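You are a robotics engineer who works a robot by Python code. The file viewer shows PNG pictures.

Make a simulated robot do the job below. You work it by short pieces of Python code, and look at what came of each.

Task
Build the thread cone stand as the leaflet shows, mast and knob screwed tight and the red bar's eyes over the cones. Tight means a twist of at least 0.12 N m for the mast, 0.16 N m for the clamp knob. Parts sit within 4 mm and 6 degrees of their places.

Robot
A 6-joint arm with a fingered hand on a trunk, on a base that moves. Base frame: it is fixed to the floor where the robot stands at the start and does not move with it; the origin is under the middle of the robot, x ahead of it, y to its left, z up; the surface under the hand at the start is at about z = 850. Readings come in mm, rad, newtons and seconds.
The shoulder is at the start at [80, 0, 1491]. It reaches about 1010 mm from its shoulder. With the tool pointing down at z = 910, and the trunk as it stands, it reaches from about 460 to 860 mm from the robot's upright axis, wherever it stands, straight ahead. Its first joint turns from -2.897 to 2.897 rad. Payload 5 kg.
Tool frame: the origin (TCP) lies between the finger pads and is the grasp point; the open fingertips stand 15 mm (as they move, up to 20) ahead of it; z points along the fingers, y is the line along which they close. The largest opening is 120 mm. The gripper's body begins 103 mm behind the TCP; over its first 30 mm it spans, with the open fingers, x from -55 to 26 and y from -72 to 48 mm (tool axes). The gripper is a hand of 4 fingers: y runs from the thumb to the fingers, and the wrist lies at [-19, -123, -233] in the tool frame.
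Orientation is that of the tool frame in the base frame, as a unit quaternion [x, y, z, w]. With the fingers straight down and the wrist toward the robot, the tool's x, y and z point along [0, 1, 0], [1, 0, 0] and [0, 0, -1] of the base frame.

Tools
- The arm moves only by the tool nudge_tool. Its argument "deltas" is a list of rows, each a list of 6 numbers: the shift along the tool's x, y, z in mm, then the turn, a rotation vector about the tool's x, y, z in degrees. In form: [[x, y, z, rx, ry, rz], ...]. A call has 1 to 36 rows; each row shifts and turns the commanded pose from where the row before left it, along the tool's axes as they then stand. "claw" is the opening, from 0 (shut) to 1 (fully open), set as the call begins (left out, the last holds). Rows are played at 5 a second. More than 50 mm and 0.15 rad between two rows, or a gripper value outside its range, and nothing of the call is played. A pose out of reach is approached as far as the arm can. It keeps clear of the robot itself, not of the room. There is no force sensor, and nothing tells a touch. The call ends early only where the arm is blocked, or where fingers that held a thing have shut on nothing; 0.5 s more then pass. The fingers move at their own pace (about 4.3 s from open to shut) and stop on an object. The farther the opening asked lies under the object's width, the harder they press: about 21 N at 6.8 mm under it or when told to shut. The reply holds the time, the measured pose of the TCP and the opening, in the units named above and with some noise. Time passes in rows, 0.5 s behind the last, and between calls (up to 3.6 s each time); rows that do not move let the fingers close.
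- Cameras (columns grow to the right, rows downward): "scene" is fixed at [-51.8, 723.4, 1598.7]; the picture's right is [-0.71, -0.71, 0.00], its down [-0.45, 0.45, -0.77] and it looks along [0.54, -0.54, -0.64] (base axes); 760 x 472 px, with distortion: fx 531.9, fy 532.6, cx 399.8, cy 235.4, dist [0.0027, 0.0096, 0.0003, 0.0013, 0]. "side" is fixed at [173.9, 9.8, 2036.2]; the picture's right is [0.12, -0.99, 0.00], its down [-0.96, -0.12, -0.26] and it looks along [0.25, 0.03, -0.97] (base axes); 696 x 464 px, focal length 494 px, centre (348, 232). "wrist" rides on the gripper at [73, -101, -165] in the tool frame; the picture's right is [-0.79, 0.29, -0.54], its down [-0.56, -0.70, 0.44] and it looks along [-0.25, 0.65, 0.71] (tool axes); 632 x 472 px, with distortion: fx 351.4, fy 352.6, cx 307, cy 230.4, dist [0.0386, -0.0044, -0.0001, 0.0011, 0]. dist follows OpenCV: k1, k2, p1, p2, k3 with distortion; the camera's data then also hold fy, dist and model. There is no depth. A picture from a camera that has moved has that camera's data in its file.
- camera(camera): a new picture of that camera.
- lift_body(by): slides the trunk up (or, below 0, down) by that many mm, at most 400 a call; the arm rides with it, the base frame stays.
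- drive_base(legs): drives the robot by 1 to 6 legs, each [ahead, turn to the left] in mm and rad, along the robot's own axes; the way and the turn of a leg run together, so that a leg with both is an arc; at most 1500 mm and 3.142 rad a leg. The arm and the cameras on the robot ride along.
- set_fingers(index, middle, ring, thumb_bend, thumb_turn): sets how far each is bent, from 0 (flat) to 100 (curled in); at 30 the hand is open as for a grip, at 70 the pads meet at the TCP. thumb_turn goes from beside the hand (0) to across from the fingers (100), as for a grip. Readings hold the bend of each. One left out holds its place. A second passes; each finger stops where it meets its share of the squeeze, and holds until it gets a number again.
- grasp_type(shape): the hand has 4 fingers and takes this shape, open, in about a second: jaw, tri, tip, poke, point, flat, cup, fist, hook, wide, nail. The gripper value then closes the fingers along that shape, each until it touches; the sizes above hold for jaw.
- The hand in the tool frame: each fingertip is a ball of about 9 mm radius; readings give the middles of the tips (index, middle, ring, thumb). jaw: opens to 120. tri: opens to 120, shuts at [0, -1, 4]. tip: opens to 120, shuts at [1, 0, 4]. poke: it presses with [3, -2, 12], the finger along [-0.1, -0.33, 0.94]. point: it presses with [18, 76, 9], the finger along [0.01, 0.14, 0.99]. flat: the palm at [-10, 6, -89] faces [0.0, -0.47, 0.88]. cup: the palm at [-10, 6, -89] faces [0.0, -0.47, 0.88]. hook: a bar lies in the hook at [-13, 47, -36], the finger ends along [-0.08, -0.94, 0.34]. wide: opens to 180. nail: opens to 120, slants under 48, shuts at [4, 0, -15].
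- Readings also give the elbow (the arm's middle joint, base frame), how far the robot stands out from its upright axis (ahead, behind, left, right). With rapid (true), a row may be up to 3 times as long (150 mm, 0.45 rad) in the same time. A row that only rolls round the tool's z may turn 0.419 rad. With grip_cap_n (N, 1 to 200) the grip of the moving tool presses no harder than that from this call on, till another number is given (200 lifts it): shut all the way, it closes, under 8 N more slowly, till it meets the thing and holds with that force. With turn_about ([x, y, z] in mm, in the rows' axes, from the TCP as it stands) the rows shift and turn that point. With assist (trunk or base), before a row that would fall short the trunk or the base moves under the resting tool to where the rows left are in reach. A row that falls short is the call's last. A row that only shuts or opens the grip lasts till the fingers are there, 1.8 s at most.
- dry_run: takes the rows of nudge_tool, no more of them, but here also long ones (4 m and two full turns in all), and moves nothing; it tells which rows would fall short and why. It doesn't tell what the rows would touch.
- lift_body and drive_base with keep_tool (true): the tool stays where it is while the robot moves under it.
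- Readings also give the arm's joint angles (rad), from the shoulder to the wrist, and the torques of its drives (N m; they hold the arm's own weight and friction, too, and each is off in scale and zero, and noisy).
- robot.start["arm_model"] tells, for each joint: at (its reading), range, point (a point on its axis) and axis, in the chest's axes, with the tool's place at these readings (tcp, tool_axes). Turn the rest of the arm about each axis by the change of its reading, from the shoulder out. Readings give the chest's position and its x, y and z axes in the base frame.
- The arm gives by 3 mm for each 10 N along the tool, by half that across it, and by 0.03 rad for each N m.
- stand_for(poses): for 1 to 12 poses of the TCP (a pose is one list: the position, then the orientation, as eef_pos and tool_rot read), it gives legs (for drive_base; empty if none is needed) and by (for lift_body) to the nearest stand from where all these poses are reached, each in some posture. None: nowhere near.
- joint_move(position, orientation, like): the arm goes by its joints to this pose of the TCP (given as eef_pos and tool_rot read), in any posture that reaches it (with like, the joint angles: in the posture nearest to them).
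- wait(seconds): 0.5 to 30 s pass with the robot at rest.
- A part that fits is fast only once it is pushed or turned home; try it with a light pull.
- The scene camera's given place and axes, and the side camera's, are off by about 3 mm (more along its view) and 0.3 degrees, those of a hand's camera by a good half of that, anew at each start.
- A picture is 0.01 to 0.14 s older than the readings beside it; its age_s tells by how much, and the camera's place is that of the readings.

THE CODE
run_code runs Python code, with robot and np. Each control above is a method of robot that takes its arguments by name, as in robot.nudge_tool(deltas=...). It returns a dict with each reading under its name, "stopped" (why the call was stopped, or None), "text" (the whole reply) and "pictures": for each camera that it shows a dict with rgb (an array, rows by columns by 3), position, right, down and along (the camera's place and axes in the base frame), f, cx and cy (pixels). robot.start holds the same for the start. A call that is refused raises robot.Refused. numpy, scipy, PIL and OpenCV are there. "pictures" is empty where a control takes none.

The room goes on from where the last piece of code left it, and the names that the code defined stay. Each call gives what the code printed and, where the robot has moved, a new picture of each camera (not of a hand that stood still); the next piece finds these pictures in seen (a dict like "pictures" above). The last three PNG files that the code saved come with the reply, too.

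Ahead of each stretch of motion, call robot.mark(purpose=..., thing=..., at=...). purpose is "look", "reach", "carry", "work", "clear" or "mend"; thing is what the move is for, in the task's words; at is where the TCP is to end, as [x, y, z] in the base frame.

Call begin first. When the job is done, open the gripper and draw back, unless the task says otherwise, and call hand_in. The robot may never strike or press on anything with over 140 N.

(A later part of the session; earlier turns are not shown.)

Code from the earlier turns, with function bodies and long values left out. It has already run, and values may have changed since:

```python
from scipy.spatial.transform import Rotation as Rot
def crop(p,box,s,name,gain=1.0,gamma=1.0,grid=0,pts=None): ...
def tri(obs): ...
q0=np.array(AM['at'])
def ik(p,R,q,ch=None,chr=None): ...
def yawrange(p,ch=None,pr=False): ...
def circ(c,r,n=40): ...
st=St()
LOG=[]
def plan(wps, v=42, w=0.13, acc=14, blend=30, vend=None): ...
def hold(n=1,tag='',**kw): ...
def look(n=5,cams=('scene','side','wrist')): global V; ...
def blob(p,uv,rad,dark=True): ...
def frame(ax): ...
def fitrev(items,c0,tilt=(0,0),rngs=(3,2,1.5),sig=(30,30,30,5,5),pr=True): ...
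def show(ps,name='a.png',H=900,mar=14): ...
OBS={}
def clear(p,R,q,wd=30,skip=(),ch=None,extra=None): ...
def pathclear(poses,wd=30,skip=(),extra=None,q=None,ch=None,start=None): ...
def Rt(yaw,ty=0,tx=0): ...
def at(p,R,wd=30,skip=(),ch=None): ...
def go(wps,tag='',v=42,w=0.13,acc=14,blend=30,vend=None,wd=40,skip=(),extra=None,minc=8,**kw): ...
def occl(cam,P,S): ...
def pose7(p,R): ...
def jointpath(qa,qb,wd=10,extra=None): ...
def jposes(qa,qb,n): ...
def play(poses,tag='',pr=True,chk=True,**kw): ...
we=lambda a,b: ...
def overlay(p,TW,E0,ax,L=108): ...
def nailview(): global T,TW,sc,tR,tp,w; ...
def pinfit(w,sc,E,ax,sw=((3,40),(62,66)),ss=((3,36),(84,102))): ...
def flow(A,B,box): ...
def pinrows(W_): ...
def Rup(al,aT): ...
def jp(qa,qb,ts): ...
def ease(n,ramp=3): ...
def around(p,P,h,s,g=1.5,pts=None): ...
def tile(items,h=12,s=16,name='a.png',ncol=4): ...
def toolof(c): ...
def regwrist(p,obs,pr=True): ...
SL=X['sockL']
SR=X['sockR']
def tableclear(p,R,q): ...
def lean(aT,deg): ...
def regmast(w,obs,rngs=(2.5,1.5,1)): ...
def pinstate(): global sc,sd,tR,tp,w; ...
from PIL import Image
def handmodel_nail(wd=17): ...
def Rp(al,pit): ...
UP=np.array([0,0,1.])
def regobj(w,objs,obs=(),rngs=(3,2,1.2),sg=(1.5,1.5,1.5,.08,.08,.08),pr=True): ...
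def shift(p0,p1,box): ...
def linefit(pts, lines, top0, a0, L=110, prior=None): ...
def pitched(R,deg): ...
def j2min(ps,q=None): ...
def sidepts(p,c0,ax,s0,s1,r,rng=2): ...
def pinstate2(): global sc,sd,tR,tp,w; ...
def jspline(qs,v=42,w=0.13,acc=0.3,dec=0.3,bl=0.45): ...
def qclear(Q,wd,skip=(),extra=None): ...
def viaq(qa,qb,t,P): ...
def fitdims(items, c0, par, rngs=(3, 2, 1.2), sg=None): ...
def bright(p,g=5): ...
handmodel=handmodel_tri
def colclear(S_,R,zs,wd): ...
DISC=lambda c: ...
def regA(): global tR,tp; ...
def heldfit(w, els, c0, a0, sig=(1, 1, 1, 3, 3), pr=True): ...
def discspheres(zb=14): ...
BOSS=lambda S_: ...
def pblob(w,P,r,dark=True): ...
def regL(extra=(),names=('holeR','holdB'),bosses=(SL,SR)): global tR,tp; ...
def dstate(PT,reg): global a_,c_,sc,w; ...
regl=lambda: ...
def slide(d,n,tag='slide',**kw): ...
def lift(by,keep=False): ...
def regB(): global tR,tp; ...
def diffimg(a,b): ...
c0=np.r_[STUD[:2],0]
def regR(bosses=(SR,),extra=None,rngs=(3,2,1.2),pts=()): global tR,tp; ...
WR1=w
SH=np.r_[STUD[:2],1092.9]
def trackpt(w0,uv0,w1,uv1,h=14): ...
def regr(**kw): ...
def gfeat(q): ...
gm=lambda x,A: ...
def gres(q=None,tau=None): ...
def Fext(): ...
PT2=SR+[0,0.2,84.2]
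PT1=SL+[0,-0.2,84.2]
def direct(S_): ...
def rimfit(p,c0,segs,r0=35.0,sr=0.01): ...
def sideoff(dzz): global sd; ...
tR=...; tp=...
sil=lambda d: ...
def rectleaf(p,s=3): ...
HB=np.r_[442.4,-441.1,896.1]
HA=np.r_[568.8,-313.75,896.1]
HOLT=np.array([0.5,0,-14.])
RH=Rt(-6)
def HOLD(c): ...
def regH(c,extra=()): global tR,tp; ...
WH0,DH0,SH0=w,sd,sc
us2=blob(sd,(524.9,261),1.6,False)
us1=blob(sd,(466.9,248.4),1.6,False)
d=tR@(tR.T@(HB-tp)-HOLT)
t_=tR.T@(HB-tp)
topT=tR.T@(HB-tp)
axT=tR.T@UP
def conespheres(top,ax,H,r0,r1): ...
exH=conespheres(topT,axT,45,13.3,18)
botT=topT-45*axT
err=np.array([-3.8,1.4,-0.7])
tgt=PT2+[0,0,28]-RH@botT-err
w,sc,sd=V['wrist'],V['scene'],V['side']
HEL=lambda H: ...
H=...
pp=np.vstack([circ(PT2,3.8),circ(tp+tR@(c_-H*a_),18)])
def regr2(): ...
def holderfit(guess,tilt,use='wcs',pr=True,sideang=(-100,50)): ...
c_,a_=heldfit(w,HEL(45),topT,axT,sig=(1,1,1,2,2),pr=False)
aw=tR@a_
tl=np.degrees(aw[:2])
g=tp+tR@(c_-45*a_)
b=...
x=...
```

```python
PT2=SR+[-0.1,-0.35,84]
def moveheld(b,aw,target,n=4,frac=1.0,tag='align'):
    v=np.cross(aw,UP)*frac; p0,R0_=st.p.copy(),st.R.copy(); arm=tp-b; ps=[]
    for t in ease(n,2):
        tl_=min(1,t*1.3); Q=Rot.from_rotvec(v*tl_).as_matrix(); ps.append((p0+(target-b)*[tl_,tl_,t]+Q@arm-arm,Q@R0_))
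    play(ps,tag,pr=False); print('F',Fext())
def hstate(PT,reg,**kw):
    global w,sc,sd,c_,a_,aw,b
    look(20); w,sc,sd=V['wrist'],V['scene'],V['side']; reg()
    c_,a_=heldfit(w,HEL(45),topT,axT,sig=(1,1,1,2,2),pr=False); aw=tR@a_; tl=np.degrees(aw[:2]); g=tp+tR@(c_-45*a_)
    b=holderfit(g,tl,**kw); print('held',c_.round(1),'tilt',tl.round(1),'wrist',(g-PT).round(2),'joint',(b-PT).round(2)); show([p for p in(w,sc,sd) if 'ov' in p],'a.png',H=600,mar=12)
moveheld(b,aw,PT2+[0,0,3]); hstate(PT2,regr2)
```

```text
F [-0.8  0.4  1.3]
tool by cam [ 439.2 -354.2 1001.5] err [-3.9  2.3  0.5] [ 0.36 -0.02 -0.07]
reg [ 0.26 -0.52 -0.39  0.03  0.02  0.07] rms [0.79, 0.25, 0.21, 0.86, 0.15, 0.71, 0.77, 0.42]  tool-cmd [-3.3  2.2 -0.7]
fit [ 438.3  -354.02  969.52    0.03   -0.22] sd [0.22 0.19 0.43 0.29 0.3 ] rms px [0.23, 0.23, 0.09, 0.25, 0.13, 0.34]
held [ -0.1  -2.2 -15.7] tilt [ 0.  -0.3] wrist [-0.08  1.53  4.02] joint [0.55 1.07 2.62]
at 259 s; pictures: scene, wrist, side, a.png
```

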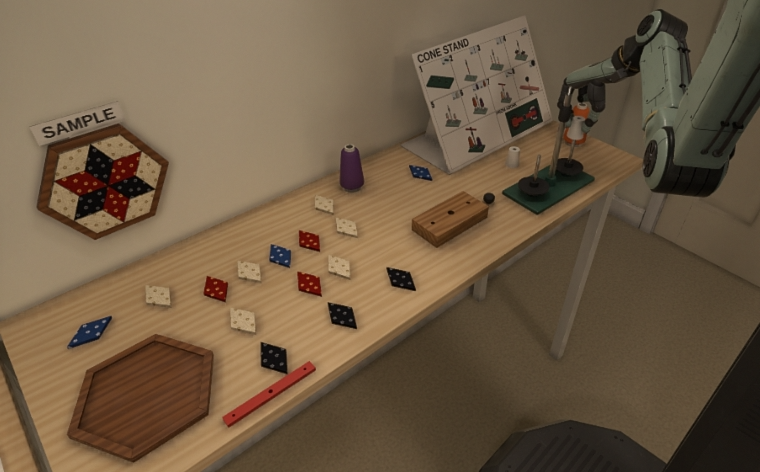

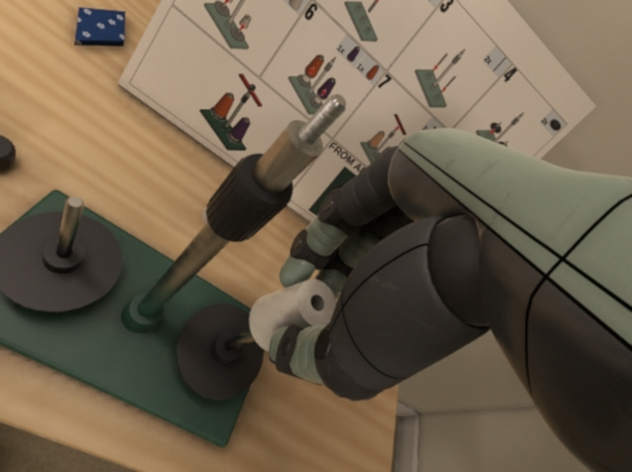

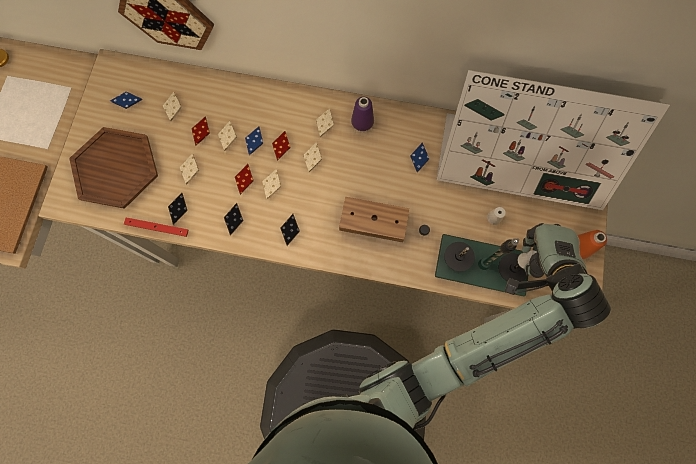

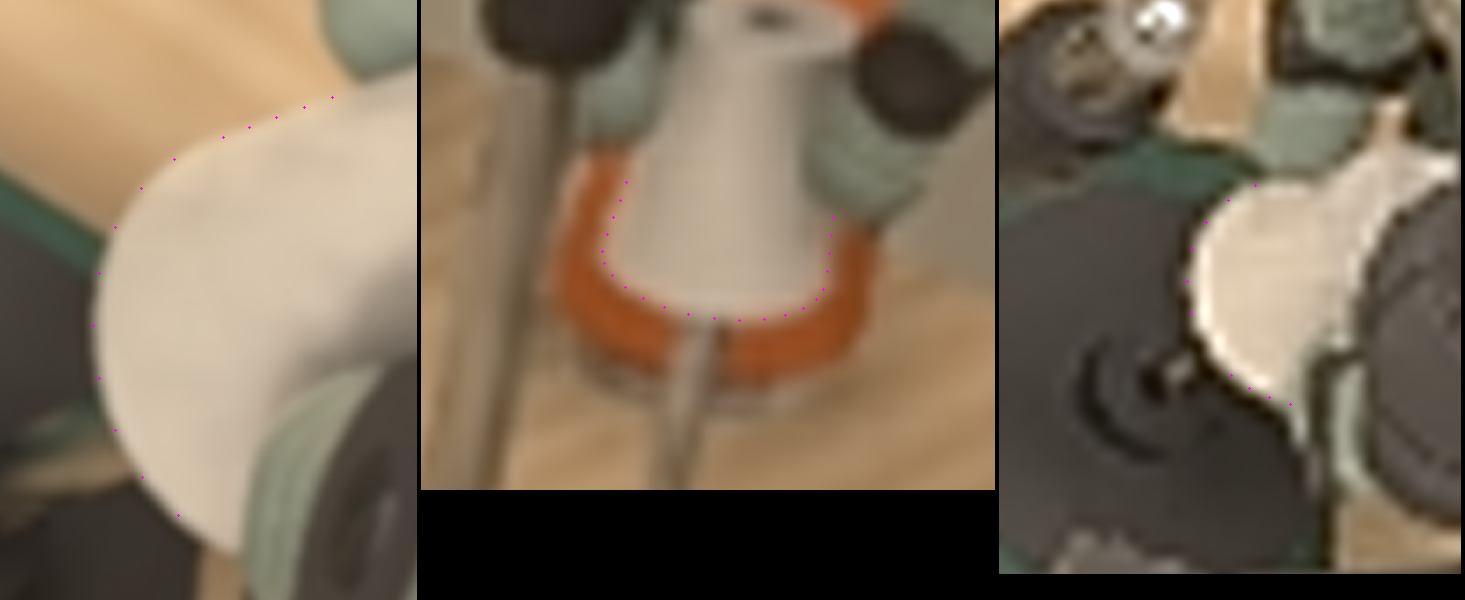

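```python
p0=st.p.copy(); s=np.array([-0.35,-0.85,0])
play([(p0+s+[0,0,z],st.R) for z in(-.8,-2.4,-4,-5.5)],'on',pr=False); print(Fext())
hstate(PT2,regr2)
```

```text
[-0.6  0.4  1.1]
tool by cam [ 438.1 -356.7  995.1] err [-4.6  0.7 -0.3] [0.51 0.05 0.05]
reg [ 0.1  -1.47 -1.71  0.02  0.06  0.03] rms [0.75, 0.28, 0.23, 0.8, 0.22, 0.76, 0.72, 0.67]  tool-cmd [-4.2  1.5 -0.2]
fit [ 436.85 -355.37  964.88    0.08   -0.41] sd [0.23 0.19 0.44 0.29 0.3 ] rms px [0.2, 0.22, 0.09, 0.35, 0.16, 0.27]
held [ -0.2  -2.2 -15.7] tilt [ 0.1 -0.4] wrist [-1.39  0.06 -0.93] joint [-0.9  -0.29 -2.02]
at 260 s; pictures: scene, wrist, side, a.png
```

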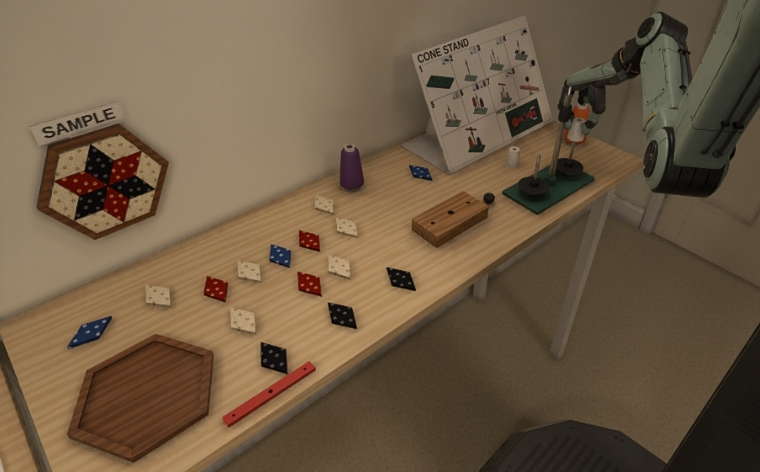

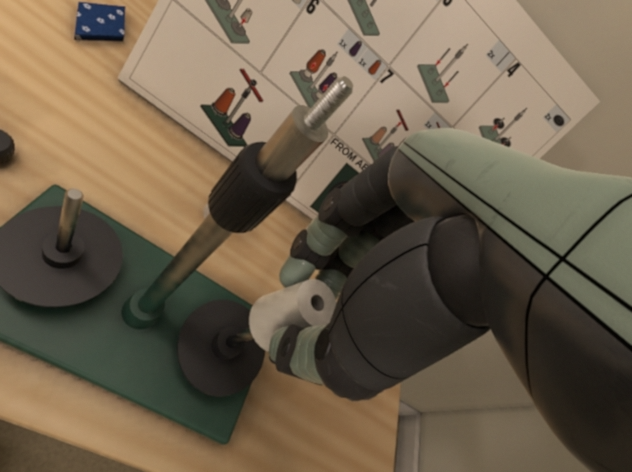

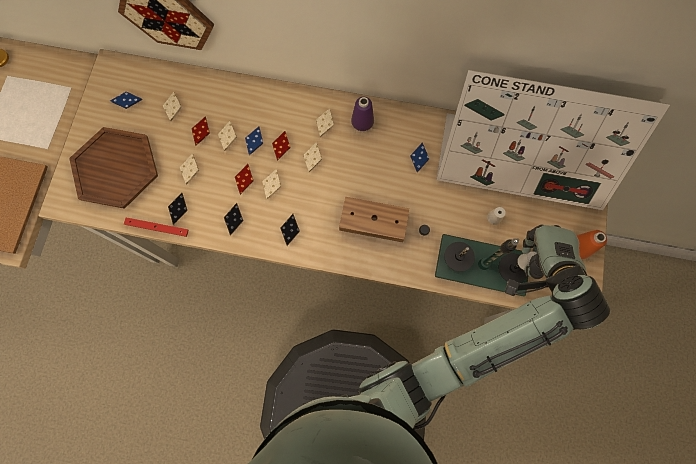

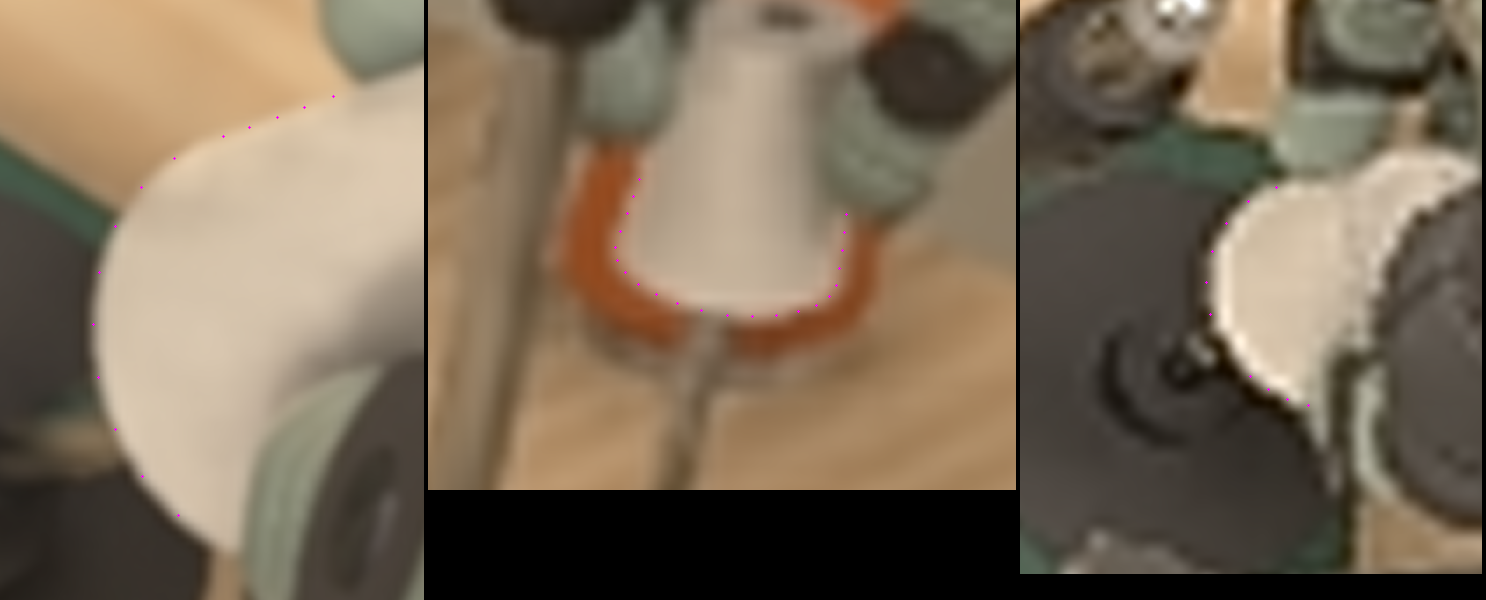

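```python
slide([.3,.1,-4],2); F=Fext(); print(F); assert np.linalg.norm(F)<3
slide([.3,-.3,-56],7); F=Fext(); print(F)
look(14); w,sc,sd=V['wrist'],V['scene'],V['side']
c_,a_=heldfit(w,HEL(45),topT,axT,sig=(1,1,1,2,2),pr=False); b=holderfit(b+[.6,0,-60],(0,0),'cs'); print(c_,b-SR); show([sc,sd],'a.png',H=700,mar=15)
```

```text
[-0.4  0.2  0.5]
[0.3 0.1 0. ]
tool by cam [ 439.7 -355.9  936. ] err [-3.6  1.7  0.6] [ 0.39 -0.   -0.09]
fit [ 437.76 -355.44  902.92   -0.      0.  ] sd [0.37 0.54 0.58 0.3  0.3 ] rms px [0.07, 0.23, 0.07, 0.08]
[  0.06731106  -1.41781062 -15.27410444] [-0.08606442 -0.705708   20.01928576]
at 262 s; pictures: scene, wrist, side, a.png
```

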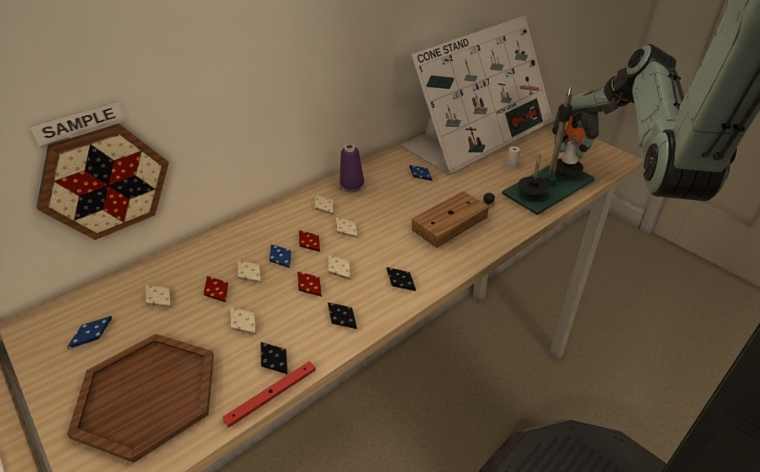

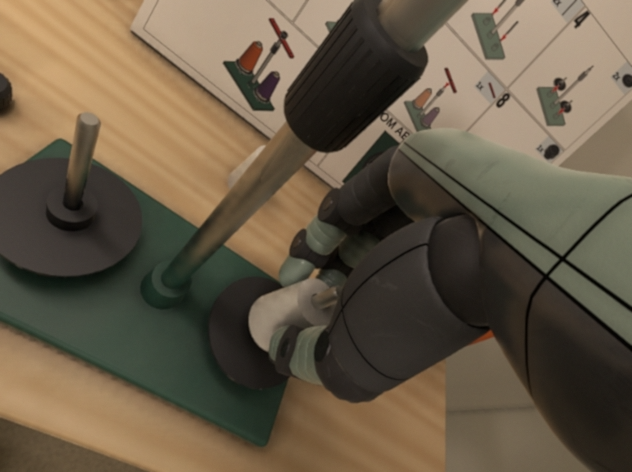

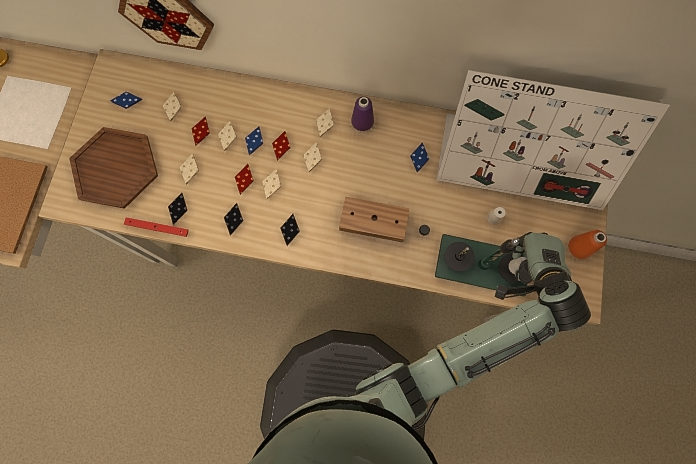

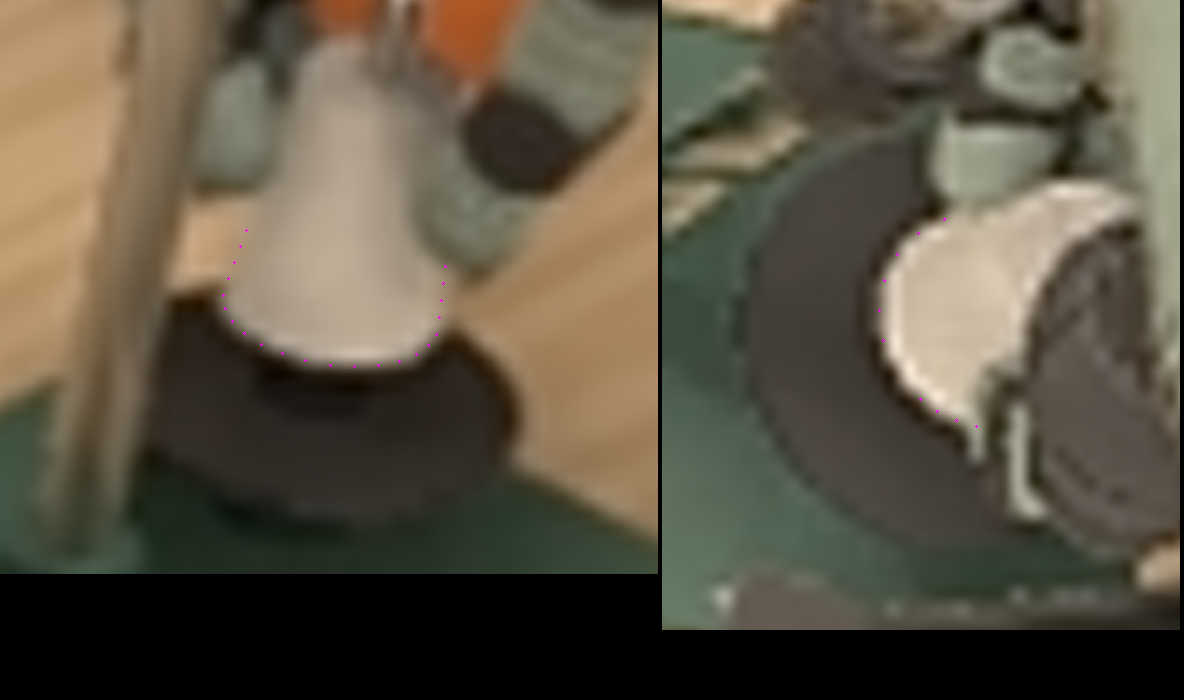

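```python
import inspect
print(st.p, Fext())
```

```text
[ 443.29635947 -357.59324593  935.44366254] [0.3 0.1 0. ]
at 262 s; pictures: none, as the robot has not moved
```

```python
slide([0,0,-4.7],2); print(Fext(), st.mp-st.p)
look(10); w,sc,sd=V['wrist'],V['scene'],V['side']
Image.fromarray(np.hstack([around(sc,SR+[0,0,30],45,7),around(w,SR+[0,0,30],90,3.5)])).save('a.png')
```

```text
[-0.5  0.3  0.1] [-1.29635947  1.69324593  0.35633746]
tool by cam [ 438.7 -356.2  929.8] err [-4.6  1.3 -0.9] [ 0.34  0.06 -0.03]
at 263 s; pictures: scene, wrist, side, a.png
```

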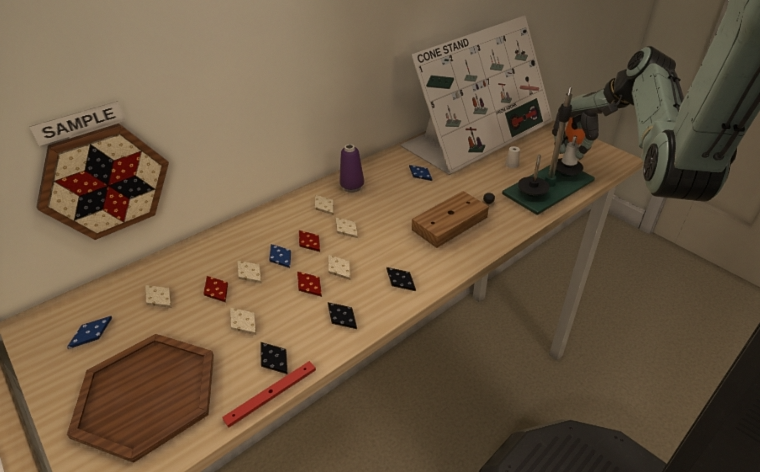

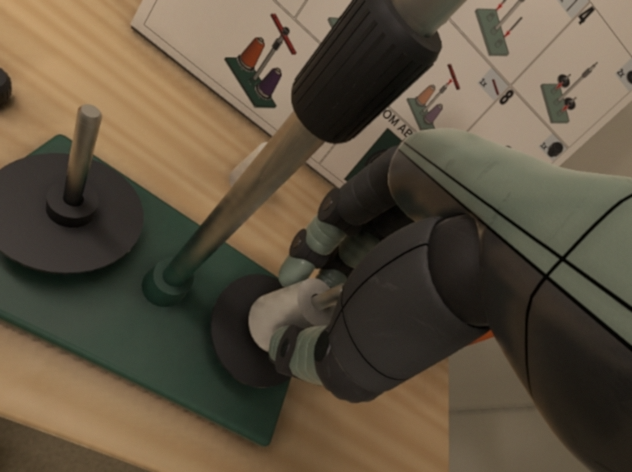

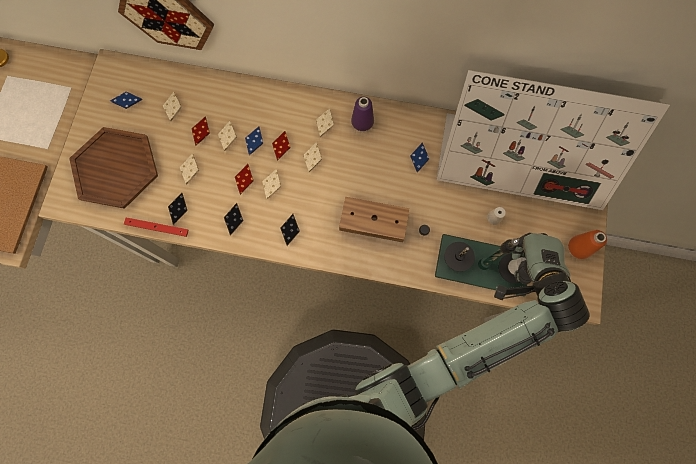

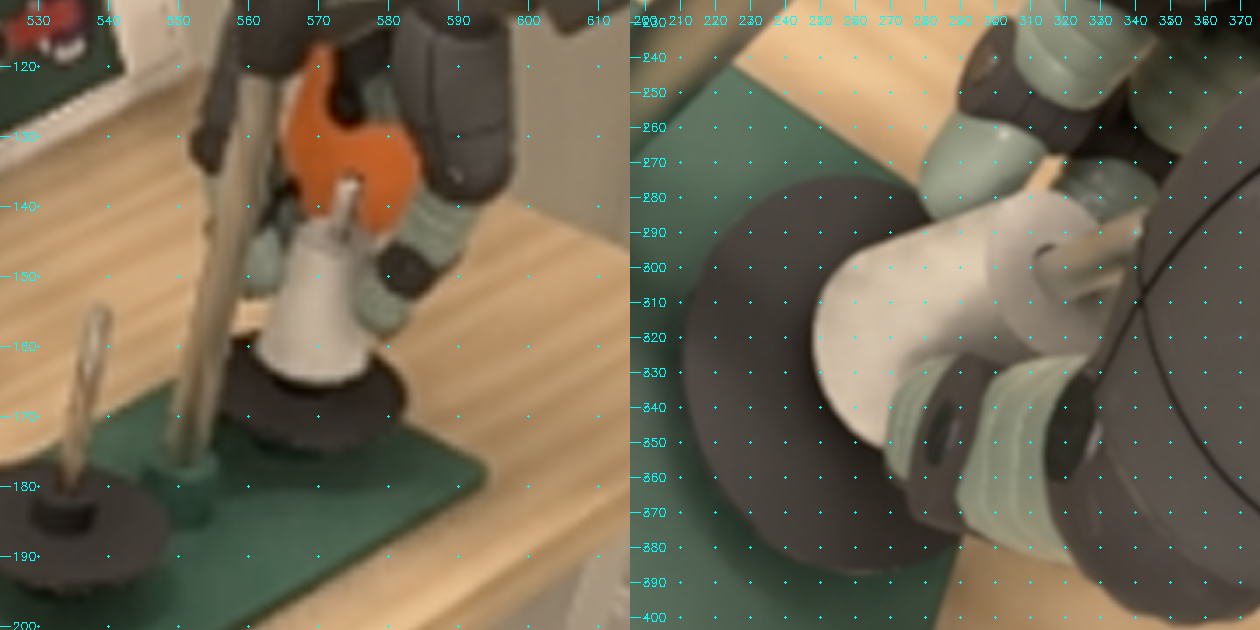

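```python
hstate(SR,regr2)
slide([0,0,-2],1); print(Fext(), st.mp-st.p)
hstate(SR,regr2)
```

```text
tool by cam [ 438.7 -356.2  929.8] err [-4.6  1.3 -0.9] [ 0.34  0.06 -0.03]
reg [ 0.92 -1.6   0.28 -0.01 -0.19  0.02] rms [0.62, 0.48, 0.18, 0.65, 0.66, 0.4, 0.0, 0.76]  tool-cmd [-2.9  1.5 -2.3]
fit [ 437.66 -354.6   899.84    1.23   -0.5 ] sd [0.25 0.22 0.52 0.29 0.31] rms px [0.22, 0.31, 0.22, 0.31, 0.33, 0.3]
held [  0.1  -1.5 -15.5] tilt [ 1.2 -0.6] wrist [ 0.26 -0.17 16.09] joint [-0.19  0.13 16.94]
[-1.   0.7  2.9] [-3.69635947  0.99324593  2.05633746]
tool by cam [ 439.  -355.5  931.3] err [-4.3  2.1  2.6] [ 0.45 -0.07 -0.13]
reg [-0.24  0.22  0.28 -0.01  0.05 -0.02] rms [1.1, 0.26, 0.19, 0.65, 0.68, 0.63, 0.0, 0.85]  tool-cmd [-4.   1.6  0.3]
fit [ 437.47 -354.94  899.17    0.59   -0.73] sd [0.24 0.21 0.48 0.29 0.3 ] rms px [0.28, 0.24, 0.13, 0.34, 0.2, 0.08]
held [ -0.1  -1.6 -15.5] tilt [ 0.6 -0.8] wrist [-0.55 -0.08 16.68] joint [-0.38 -0.21 16.27]
at 263 s; pictures: scene, wrist, side, a.png
```

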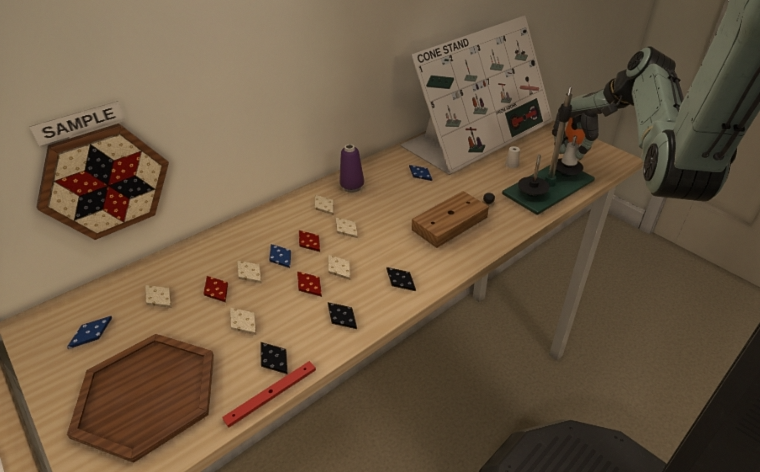

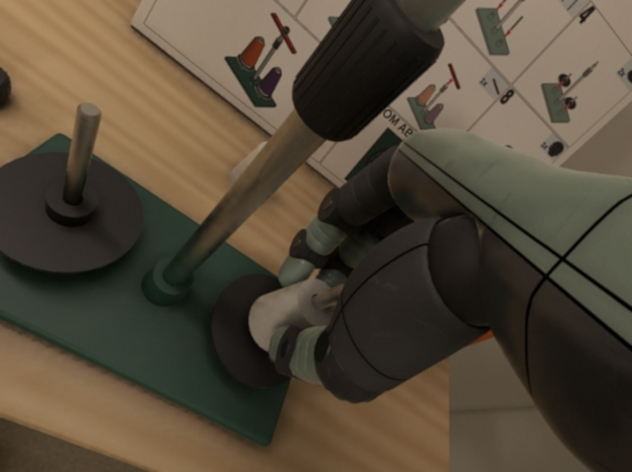

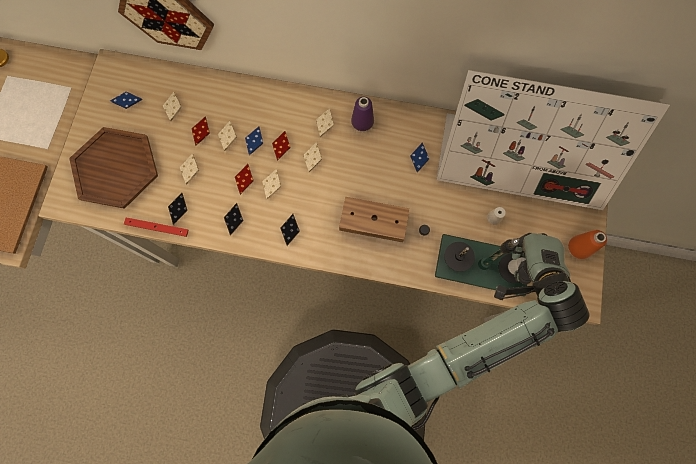

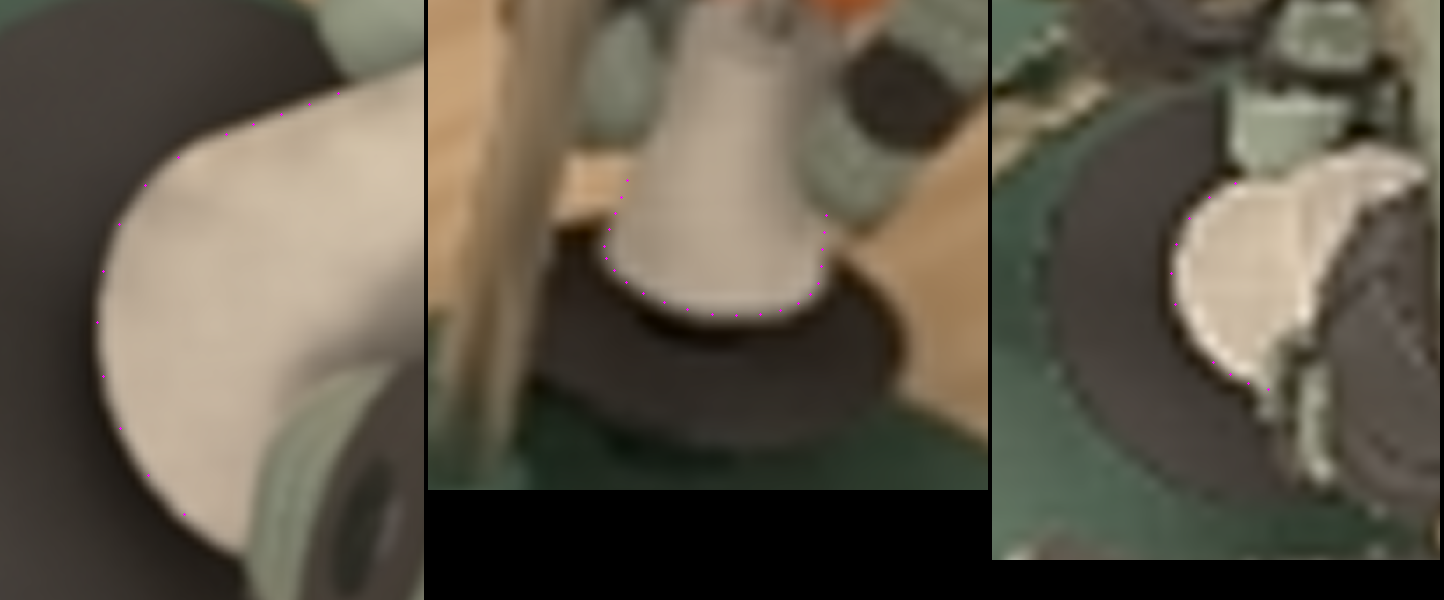

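```python
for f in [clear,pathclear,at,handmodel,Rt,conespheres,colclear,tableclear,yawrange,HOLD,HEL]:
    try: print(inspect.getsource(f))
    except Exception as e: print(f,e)
print({k:(np.round(v,1) if not isinstance(v,(tuple,list)) else v) for k,v in OBS.items()} if False else list(OBS.keys()))
for k,v in OBS.items(): print(k,type(v),np.shape(v) if not isinstance(v,tuple) else [np.round(x,1) for x in v])
print(exH, HA, HOLT)
print([ (l[0] if isinstance(l,(tuple,list)) else l.get('tag')) for l in LOG[-25:]])
```

```text
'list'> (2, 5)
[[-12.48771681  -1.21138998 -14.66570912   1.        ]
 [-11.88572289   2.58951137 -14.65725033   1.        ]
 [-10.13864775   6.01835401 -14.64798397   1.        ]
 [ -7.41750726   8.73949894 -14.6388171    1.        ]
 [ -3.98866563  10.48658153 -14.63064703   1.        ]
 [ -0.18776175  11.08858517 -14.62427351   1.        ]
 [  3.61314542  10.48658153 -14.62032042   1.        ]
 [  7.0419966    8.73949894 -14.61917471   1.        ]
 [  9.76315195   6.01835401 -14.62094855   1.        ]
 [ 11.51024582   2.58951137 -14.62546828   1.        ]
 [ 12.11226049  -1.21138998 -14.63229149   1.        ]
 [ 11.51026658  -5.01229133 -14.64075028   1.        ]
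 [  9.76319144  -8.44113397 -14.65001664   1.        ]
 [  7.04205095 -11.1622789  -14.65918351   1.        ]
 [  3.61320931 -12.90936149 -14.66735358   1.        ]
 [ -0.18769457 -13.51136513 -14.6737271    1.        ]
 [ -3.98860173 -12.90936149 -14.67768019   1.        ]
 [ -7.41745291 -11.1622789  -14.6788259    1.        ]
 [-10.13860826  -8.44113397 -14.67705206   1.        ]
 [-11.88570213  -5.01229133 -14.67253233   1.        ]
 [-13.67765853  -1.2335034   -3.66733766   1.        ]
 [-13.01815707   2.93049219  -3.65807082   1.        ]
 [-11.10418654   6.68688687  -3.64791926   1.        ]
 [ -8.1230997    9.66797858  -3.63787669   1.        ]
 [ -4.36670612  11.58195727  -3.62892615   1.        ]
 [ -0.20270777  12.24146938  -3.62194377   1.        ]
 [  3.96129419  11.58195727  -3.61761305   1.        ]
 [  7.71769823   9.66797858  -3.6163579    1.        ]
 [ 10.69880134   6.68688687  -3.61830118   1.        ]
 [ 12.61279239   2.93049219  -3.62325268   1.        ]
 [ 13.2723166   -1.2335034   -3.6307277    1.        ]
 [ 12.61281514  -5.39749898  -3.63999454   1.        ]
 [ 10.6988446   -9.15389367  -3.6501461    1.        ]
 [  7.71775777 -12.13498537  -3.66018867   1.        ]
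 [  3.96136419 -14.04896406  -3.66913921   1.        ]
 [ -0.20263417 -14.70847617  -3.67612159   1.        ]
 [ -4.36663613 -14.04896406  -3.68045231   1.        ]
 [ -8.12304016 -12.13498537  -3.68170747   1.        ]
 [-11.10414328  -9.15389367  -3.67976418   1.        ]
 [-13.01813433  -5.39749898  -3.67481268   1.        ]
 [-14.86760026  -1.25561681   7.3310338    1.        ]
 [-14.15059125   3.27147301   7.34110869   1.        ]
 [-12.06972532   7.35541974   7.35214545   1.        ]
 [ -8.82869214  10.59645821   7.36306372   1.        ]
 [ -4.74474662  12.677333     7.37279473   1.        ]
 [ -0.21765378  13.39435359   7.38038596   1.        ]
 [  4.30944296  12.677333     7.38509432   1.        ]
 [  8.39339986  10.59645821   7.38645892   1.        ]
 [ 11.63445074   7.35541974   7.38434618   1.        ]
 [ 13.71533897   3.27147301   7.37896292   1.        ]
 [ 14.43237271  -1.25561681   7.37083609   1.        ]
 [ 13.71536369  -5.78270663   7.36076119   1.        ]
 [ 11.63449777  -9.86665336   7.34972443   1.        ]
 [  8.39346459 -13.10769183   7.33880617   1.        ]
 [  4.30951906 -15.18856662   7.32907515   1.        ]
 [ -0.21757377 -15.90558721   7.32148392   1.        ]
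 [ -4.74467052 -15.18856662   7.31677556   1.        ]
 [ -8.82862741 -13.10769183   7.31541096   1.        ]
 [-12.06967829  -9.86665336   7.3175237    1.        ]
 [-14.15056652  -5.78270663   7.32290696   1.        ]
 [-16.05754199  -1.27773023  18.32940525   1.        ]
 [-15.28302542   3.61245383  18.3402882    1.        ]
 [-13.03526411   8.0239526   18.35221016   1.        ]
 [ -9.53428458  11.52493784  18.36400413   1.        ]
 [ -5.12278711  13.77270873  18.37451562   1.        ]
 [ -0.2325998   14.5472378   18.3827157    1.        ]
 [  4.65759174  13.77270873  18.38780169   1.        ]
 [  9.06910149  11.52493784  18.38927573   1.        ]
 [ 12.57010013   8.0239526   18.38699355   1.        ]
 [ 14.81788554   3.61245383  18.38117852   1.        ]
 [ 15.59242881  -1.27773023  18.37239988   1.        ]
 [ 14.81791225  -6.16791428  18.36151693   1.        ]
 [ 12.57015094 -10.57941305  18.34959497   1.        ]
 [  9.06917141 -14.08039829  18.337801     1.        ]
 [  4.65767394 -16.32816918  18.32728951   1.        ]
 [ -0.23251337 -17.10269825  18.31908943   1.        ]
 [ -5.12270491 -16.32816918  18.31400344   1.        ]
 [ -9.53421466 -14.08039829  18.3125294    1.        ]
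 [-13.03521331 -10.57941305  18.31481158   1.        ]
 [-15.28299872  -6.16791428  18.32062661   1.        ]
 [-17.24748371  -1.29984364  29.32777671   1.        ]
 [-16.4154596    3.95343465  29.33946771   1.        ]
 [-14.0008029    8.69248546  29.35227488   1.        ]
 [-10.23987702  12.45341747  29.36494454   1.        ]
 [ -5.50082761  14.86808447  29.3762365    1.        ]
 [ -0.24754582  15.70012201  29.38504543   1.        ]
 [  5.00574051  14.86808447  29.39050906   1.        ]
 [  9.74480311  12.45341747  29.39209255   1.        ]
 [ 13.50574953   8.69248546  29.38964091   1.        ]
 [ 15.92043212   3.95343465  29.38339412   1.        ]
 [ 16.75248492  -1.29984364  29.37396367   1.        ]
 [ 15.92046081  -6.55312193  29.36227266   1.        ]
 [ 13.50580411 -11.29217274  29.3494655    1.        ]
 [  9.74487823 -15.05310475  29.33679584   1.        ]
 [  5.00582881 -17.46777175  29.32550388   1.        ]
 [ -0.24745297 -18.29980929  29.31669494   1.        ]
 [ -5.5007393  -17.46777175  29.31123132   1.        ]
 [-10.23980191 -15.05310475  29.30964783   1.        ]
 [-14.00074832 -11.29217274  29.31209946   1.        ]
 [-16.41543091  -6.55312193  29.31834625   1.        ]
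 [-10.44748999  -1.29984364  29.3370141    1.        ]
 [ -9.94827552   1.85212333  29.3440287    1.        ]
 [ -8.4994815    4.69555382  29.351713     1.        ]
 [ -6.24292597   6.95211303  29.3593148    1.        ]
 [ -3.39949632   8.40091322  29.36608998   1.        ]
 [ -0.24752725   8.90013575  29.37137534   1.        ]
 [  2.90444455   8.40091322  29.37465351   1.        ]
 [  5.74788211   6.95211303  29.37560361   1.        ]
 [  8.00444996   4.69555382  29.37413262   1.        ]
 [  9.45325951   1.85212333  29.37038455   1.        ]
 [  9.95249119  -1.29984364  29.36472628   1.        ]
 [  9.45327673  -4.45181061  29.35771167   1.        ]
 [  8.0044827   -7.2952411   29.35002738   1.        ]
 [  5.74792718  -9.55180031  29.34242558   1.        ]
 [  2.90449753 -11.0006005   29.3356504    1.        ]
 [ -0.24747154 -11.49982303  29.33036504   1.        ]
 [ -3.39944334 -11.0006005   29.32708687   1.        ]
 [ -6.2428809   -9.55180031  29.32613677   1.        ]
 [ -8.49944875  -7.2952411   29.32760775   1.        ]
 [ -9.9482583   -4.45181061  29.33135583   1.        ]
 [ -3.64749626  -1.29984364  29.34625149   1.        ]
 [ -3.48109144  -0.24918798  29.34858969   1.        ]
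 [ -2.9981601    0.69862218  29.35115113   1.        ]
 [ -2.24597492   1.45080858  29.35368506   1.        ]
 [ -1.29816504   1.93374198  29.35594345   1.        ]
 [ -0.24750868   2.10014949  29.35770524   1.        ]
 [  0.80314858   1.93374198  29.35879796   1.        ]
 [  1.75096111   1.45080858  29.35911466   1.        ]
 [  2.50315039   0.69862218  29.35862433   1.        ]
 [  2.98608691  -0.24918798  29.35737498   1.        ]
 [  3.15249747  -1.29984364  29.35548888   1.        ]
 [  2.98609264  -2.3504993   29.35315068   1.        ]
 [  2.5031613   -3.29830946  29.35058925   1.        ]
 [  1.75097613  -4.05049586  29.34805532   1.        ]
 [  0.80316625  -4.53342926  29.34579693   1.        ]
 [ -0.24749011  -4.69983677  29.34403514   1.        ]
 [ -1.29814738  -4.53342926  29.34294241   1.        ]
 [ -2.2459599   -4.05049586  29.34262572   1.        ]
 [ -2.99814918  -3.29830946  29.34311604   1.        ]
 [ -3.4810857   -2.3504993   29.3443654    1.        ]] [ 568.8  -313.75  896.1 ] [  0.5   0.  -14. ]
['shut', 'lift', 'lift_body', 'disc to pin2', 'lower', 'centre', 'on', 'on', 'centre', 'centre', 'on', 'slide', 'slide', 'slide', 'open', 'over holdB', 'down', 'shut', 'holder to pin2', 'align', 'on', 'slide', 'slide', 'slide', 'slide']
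at 263 s; pictures: none, as the robot has not moved
```

```python
OBS['hold2']=[(SR[0],SR[1],899,920,18),(SR[0],SR[1],920,944.2,16)]
for ty in (3,5,8):
  print('ty',ty)
  print(' holdA',[(y,at(HA-Rt(y,ty)@HOLT,Rt(y,ty),47,('holdA',))) for y in range(-50,41,10)])
  print(' left ',[(y,colclear(SL,Rt(y,ty),(928,950,980,1010,1030),47)) for y in range(-30,21,5)])
```

```text
ty 3
 holdA [(-50, 'mast 14'), (-40, 'mast -2'), (-30, 'mast -20'), (-20, 'mast -41'), (-10, 'mast -43'), (0, 'mast -22'), (10, 'mast -10'), (20, 'mast -15'), (30, 'mast -22'), (40, 'mast -3')]
 left  [(-30, '   3/-0.17'), (-25, '   5/-0.17'), (-20, '   6/-0.16'), (-15, '   7/-0.15'), (-10, '   8/-0.13'), (-5, '   7/-0.12'), (0, '   7/-0.10'), (5, '   6/-0.08'), (10, '   4/-0.06'), (15, '   2/-0.03'), (20, '  -0/-0.01')]
ty 5
 holdA [(-50, 'mast 20'), (-40, 'mast 4'), (-30, 'mast -13'), (-20, 'mast -34'), (-10, 'mast -47'), (0, 'mast -30'), (10, 'mast -15'), (20, 'mast -10'), (30, 'mast -20'), (40, 'mast -5')]
 left  [(-30, '   4/-0.17'), (-25, '   7/-0.17'), (-20, '   9/-0.16'), (-15, '  11/-0.15'), (-10, '  11/-0.14'), (-5, '  11/-0.13'), (0, '  11/-0.11'), (5, '  10/-0.09'), (10, '   9/-0.07'), (15, '   6/-0.05'), (20, '   4/-0.03')]
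ty 8
 holdA [(-50, 'mast 30'), (-40, 'mast 13'), (-30, 'mast -3'), (-20, 'mast -22'), (-10, 'mast -43'), (0, 'mast -41'), (10, 'mast -20'), (20, 'mast -9'), (30, 'mast -15'), (40, 'mast -6')]
 left  [(-30, '   7/-0.17'), (-25, '   9/-0.17'), (-20, '  12/-0.17'), (-15, '  15/-0.17'), (-10, '  16/-0.16'), (-5, '  17/-0.15'), (0, '  17/-0.13'), (5, '  16/-0.12'), (10, '  15/-0.10'), (15, '  13/-0.08'), (20, '  11/-0.06')]
at 263 s; pictures: none, as the robot has not moved
```

```python
RA=Rt(-55,6); gA=HA-RA@HOLT
print(gA, at(gA,RA,47,('holdA',)), tableclear(gA,RA,ik(gA,RA,q0)[0]))
p0=st.p.copy()
for z1,via,yv,zA in [(1000,(510,-355,1010),-10,1000),(1005,(510,-355,1020),-12,1000),(1005,(520,-350,1020),-20,995),(1000,(520,-350,1015),-20,990)]:
    wp=[((p0[0],p0[1],z1),None,20),(via,Rt(yv,4),40),(np.r_[gA[:2],zA],RA,30),(gA+[0,0,38],RA)]
    ps=plan(wp); print(len(ps),pathclear(ps,47,('hold2',)))
# check holder A in the fixed cameras
look(20,('scene','side')); sc,sd=V['scene'],V['side']
x=fitrev([(sc,('s',-40,-4,17.6,13.7,(1,-1))),(sc,('c',0,13.25,100,260)),(sc,('c',-44,18,-80,80)),(sd,('s',-40,-4,17.6,13.7,(1,-1))),(sd,('c',0,13.25,100,260)),(sd,('c',-44,18,-80,80))],HA,(0,0),sig=(5,5,5,.1,.1)); show([sc,sd],'a.png',500)
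```

```text
[ 567.19392182 -314.87458805  882.2289577 ] mast 32 (49, [0.0, -31.0, -31.0], 60)
14 {'ikerr': 0.0, 'mast': 16.0, 'holdA': 12.6, 'pin2': 11.8, 'disc2': 23.1, 'leaflet': 55.1, 'jm': 0.58}
14 {'ikerr': 0.0, 'mast': 15.5, 'holdA': 12.6, 'pin2': 12.6, 'disc2': 23.0, 'leaflet': 55.1, 'jm': 0.58}
13 {'ikerr': 0.0, 'mast': 13.0, 'holdA': 12.6, 'pin2': 12.6, 'disc2': 23.1, 'leaflet': 55.1, 'jm': 0.57}
13 {'ikerr': 0.0, 'mast': 12.6, 'holdA': 12.6, 'pin2': 12.1, 'disc2': 23.1, 'leaflet': 55.1, 'jm': 0.58}
fit [ 568.04 -313.56  896.45    0.02    0.  ] sd [0.36 0.39 0.6  0.1  0.1 ] rms px [0.23, 0.23, 0.45, 0.3, 0.17, 0.32]
at 263 s; pictures: a.png
```

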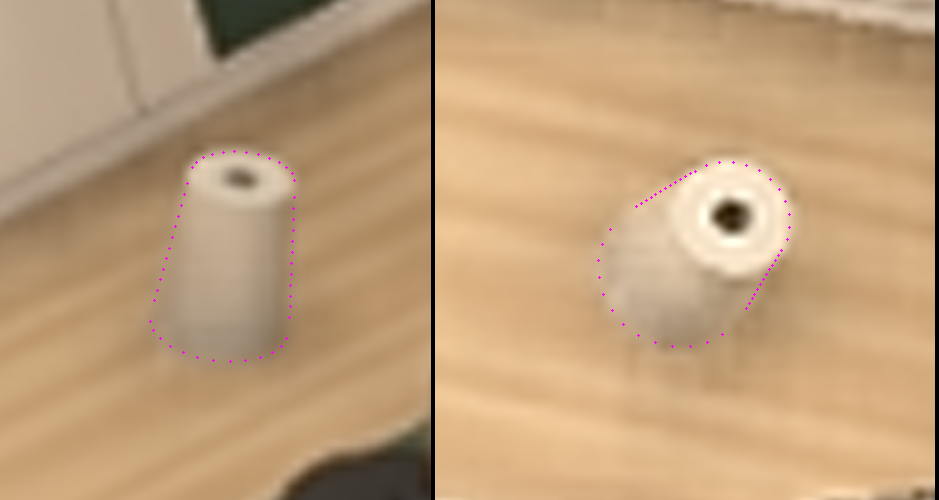

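```python
robot.mark(purpose='clear',thing='cone holder',at=[float(st.p[0]),float(st.p[1]),1000.0])
hold(1,'open',claw=0.39)
print(Fext())
p0=st.p.copy()
robot.mark(purpose='reach',thing='second cone holder',at=[float(v) for v in gA])
go([((p0[0],p0[1],1003),None,18),((510,-357,1014),Rt(-10,4),40),(np.r_[gA[:2]+[3,0],1000],RA,30),(gA+[3,0,38],RA)],'over holdA',wd=47,skip=('hold2',),vend=10)
look(20); w,sc,sd=V['wrist'],V['scene'],V['side']; regH(HA); show([w],'a.png',700,40)
```

```text
open t 264.7 stop: None | cmd [ 443.3 -357.6  928.7] yaw -6.0 err [-3.3  1.7 -0.4] rot [ 0.27  0.05 -0.16] w 45.7 ch 1556.2
    tips [[11.6, 32.0, 5.2], [-11.1, 32.5, 5.2], [-31.6, -8.4, -66.2], [-0.5, -34.7, 4.0]] bend [54.0, 54.0, 95.0, 55.0, 100.0] tau [0.28, 11.88, -0.06, 10.68, 1.46, 0.54, 0.12]
[-0.1  0.1 -0.1]
clearance {'ikerr': 0.0, 'mast': 17.6, 'holdA': 11.5, 'pin2': 12.2, 'disc2': 23.2, 'leaflet': 52.5, 'jm': 0.57} 14 rows
over holdA t 268.0 stop: None | cmd [ 570.2 -314.9  920.2] yaw -55.0 err [-3.8  2.   2.5] rot [0.16 0.18 0.08] w 45.7 ch 1556.2
    tips [[11.6, 32.0, 5.2], [-11.1, 32.5, 5.2], [-31.6, -8.4, -66.2], [-0.5, -34.7, 4.0]] bend [54.0, 54.0, 95.0, 55.0, 100.0] tau [0.85, 14.15, -0.23, 10.53, -0.91, 0.78, 0.08]
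tool by cam [ 566.4 -313.1  921.5] err [-3.7  1.8  1.3] [0.16 0.07 0.04]
reg [ 0.21  1.13  0.4  -0.02  0.01 -0.01] rms [0.13, 0.24, 0.32, 0.14] [[-0.4, -0.5]] tool-cmd [-5.1  1.1 -1.2]
top in tool [ 5.4  2.2 22.5]
at 268 s; pictures: scene, wrist, side, a.png
```

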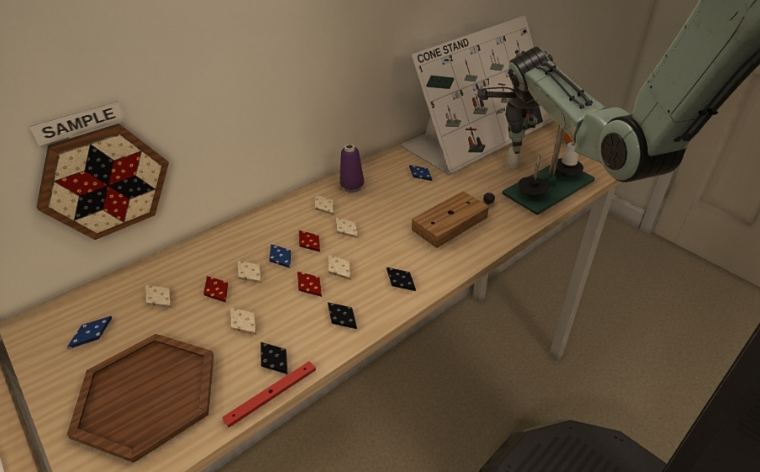

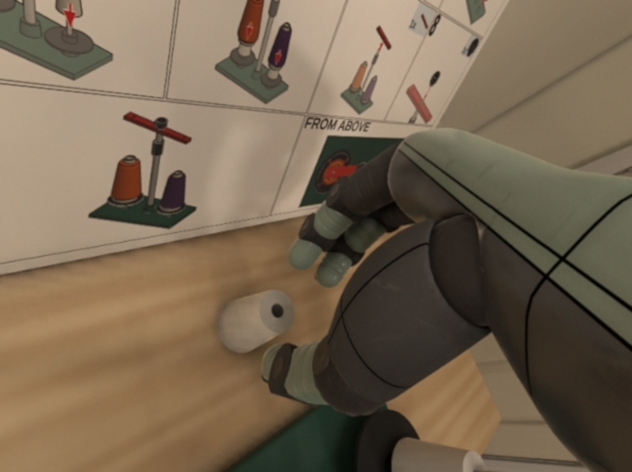

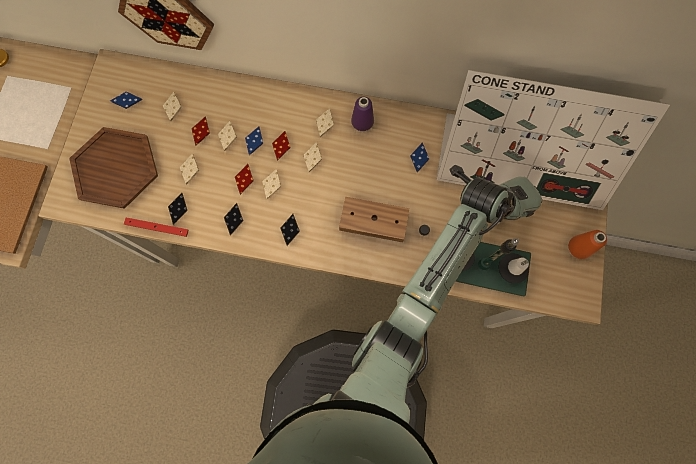

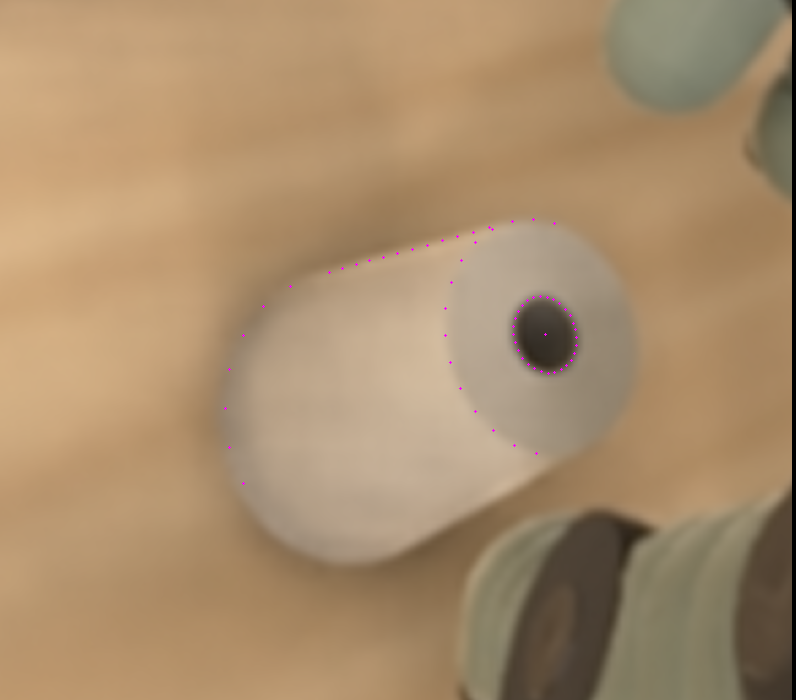

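```python
Wleaf=w
crop(w,(0,0,500,240),3.4,'b.png',1.3,0.9)
tgt=HA-[0,0,19.5]-tR@np.array([0.3,-1.0,5]); d=tgt-tp; print(d)
p0=st.p.copy()
play([(p0+d*[min(1,t*1.8),min(1,t*1.8),t],st.R) for t in ease(4,2)],'down',pr=False); print(Fext())
look(20); w,sc,sd=V['wrist'],V['scene'],V['side']; regH(HA); print('axis at tips',(tR.T@(HA-[0,0,19.5]-tp)).round(1)); show([w],'a.png',700,40)
```

```text
[  4.42680434  -0.71173217 -37.46573678]
[ 0.1 -0.3 -0.7]
tool by cam [ 571.4 -312.4  884.3] err [-3.2  3.2  1.5] [0.21 0.05 0.  ]
reg [ 0.83  0.62  1.38 -0.01  0.01 -0.01] rms [0.13, 0.12, 0.32, 0.37] [[-0.5, -0.3]] tool-cmd [-4.2  1.3 -1. ]
top in tool [ -2.5  -1.4 -14.1]
axis at tips [-0.5 -1.3  5.3]
at 269 s; pictures: scene, wrist, side, b.png, a.png
```

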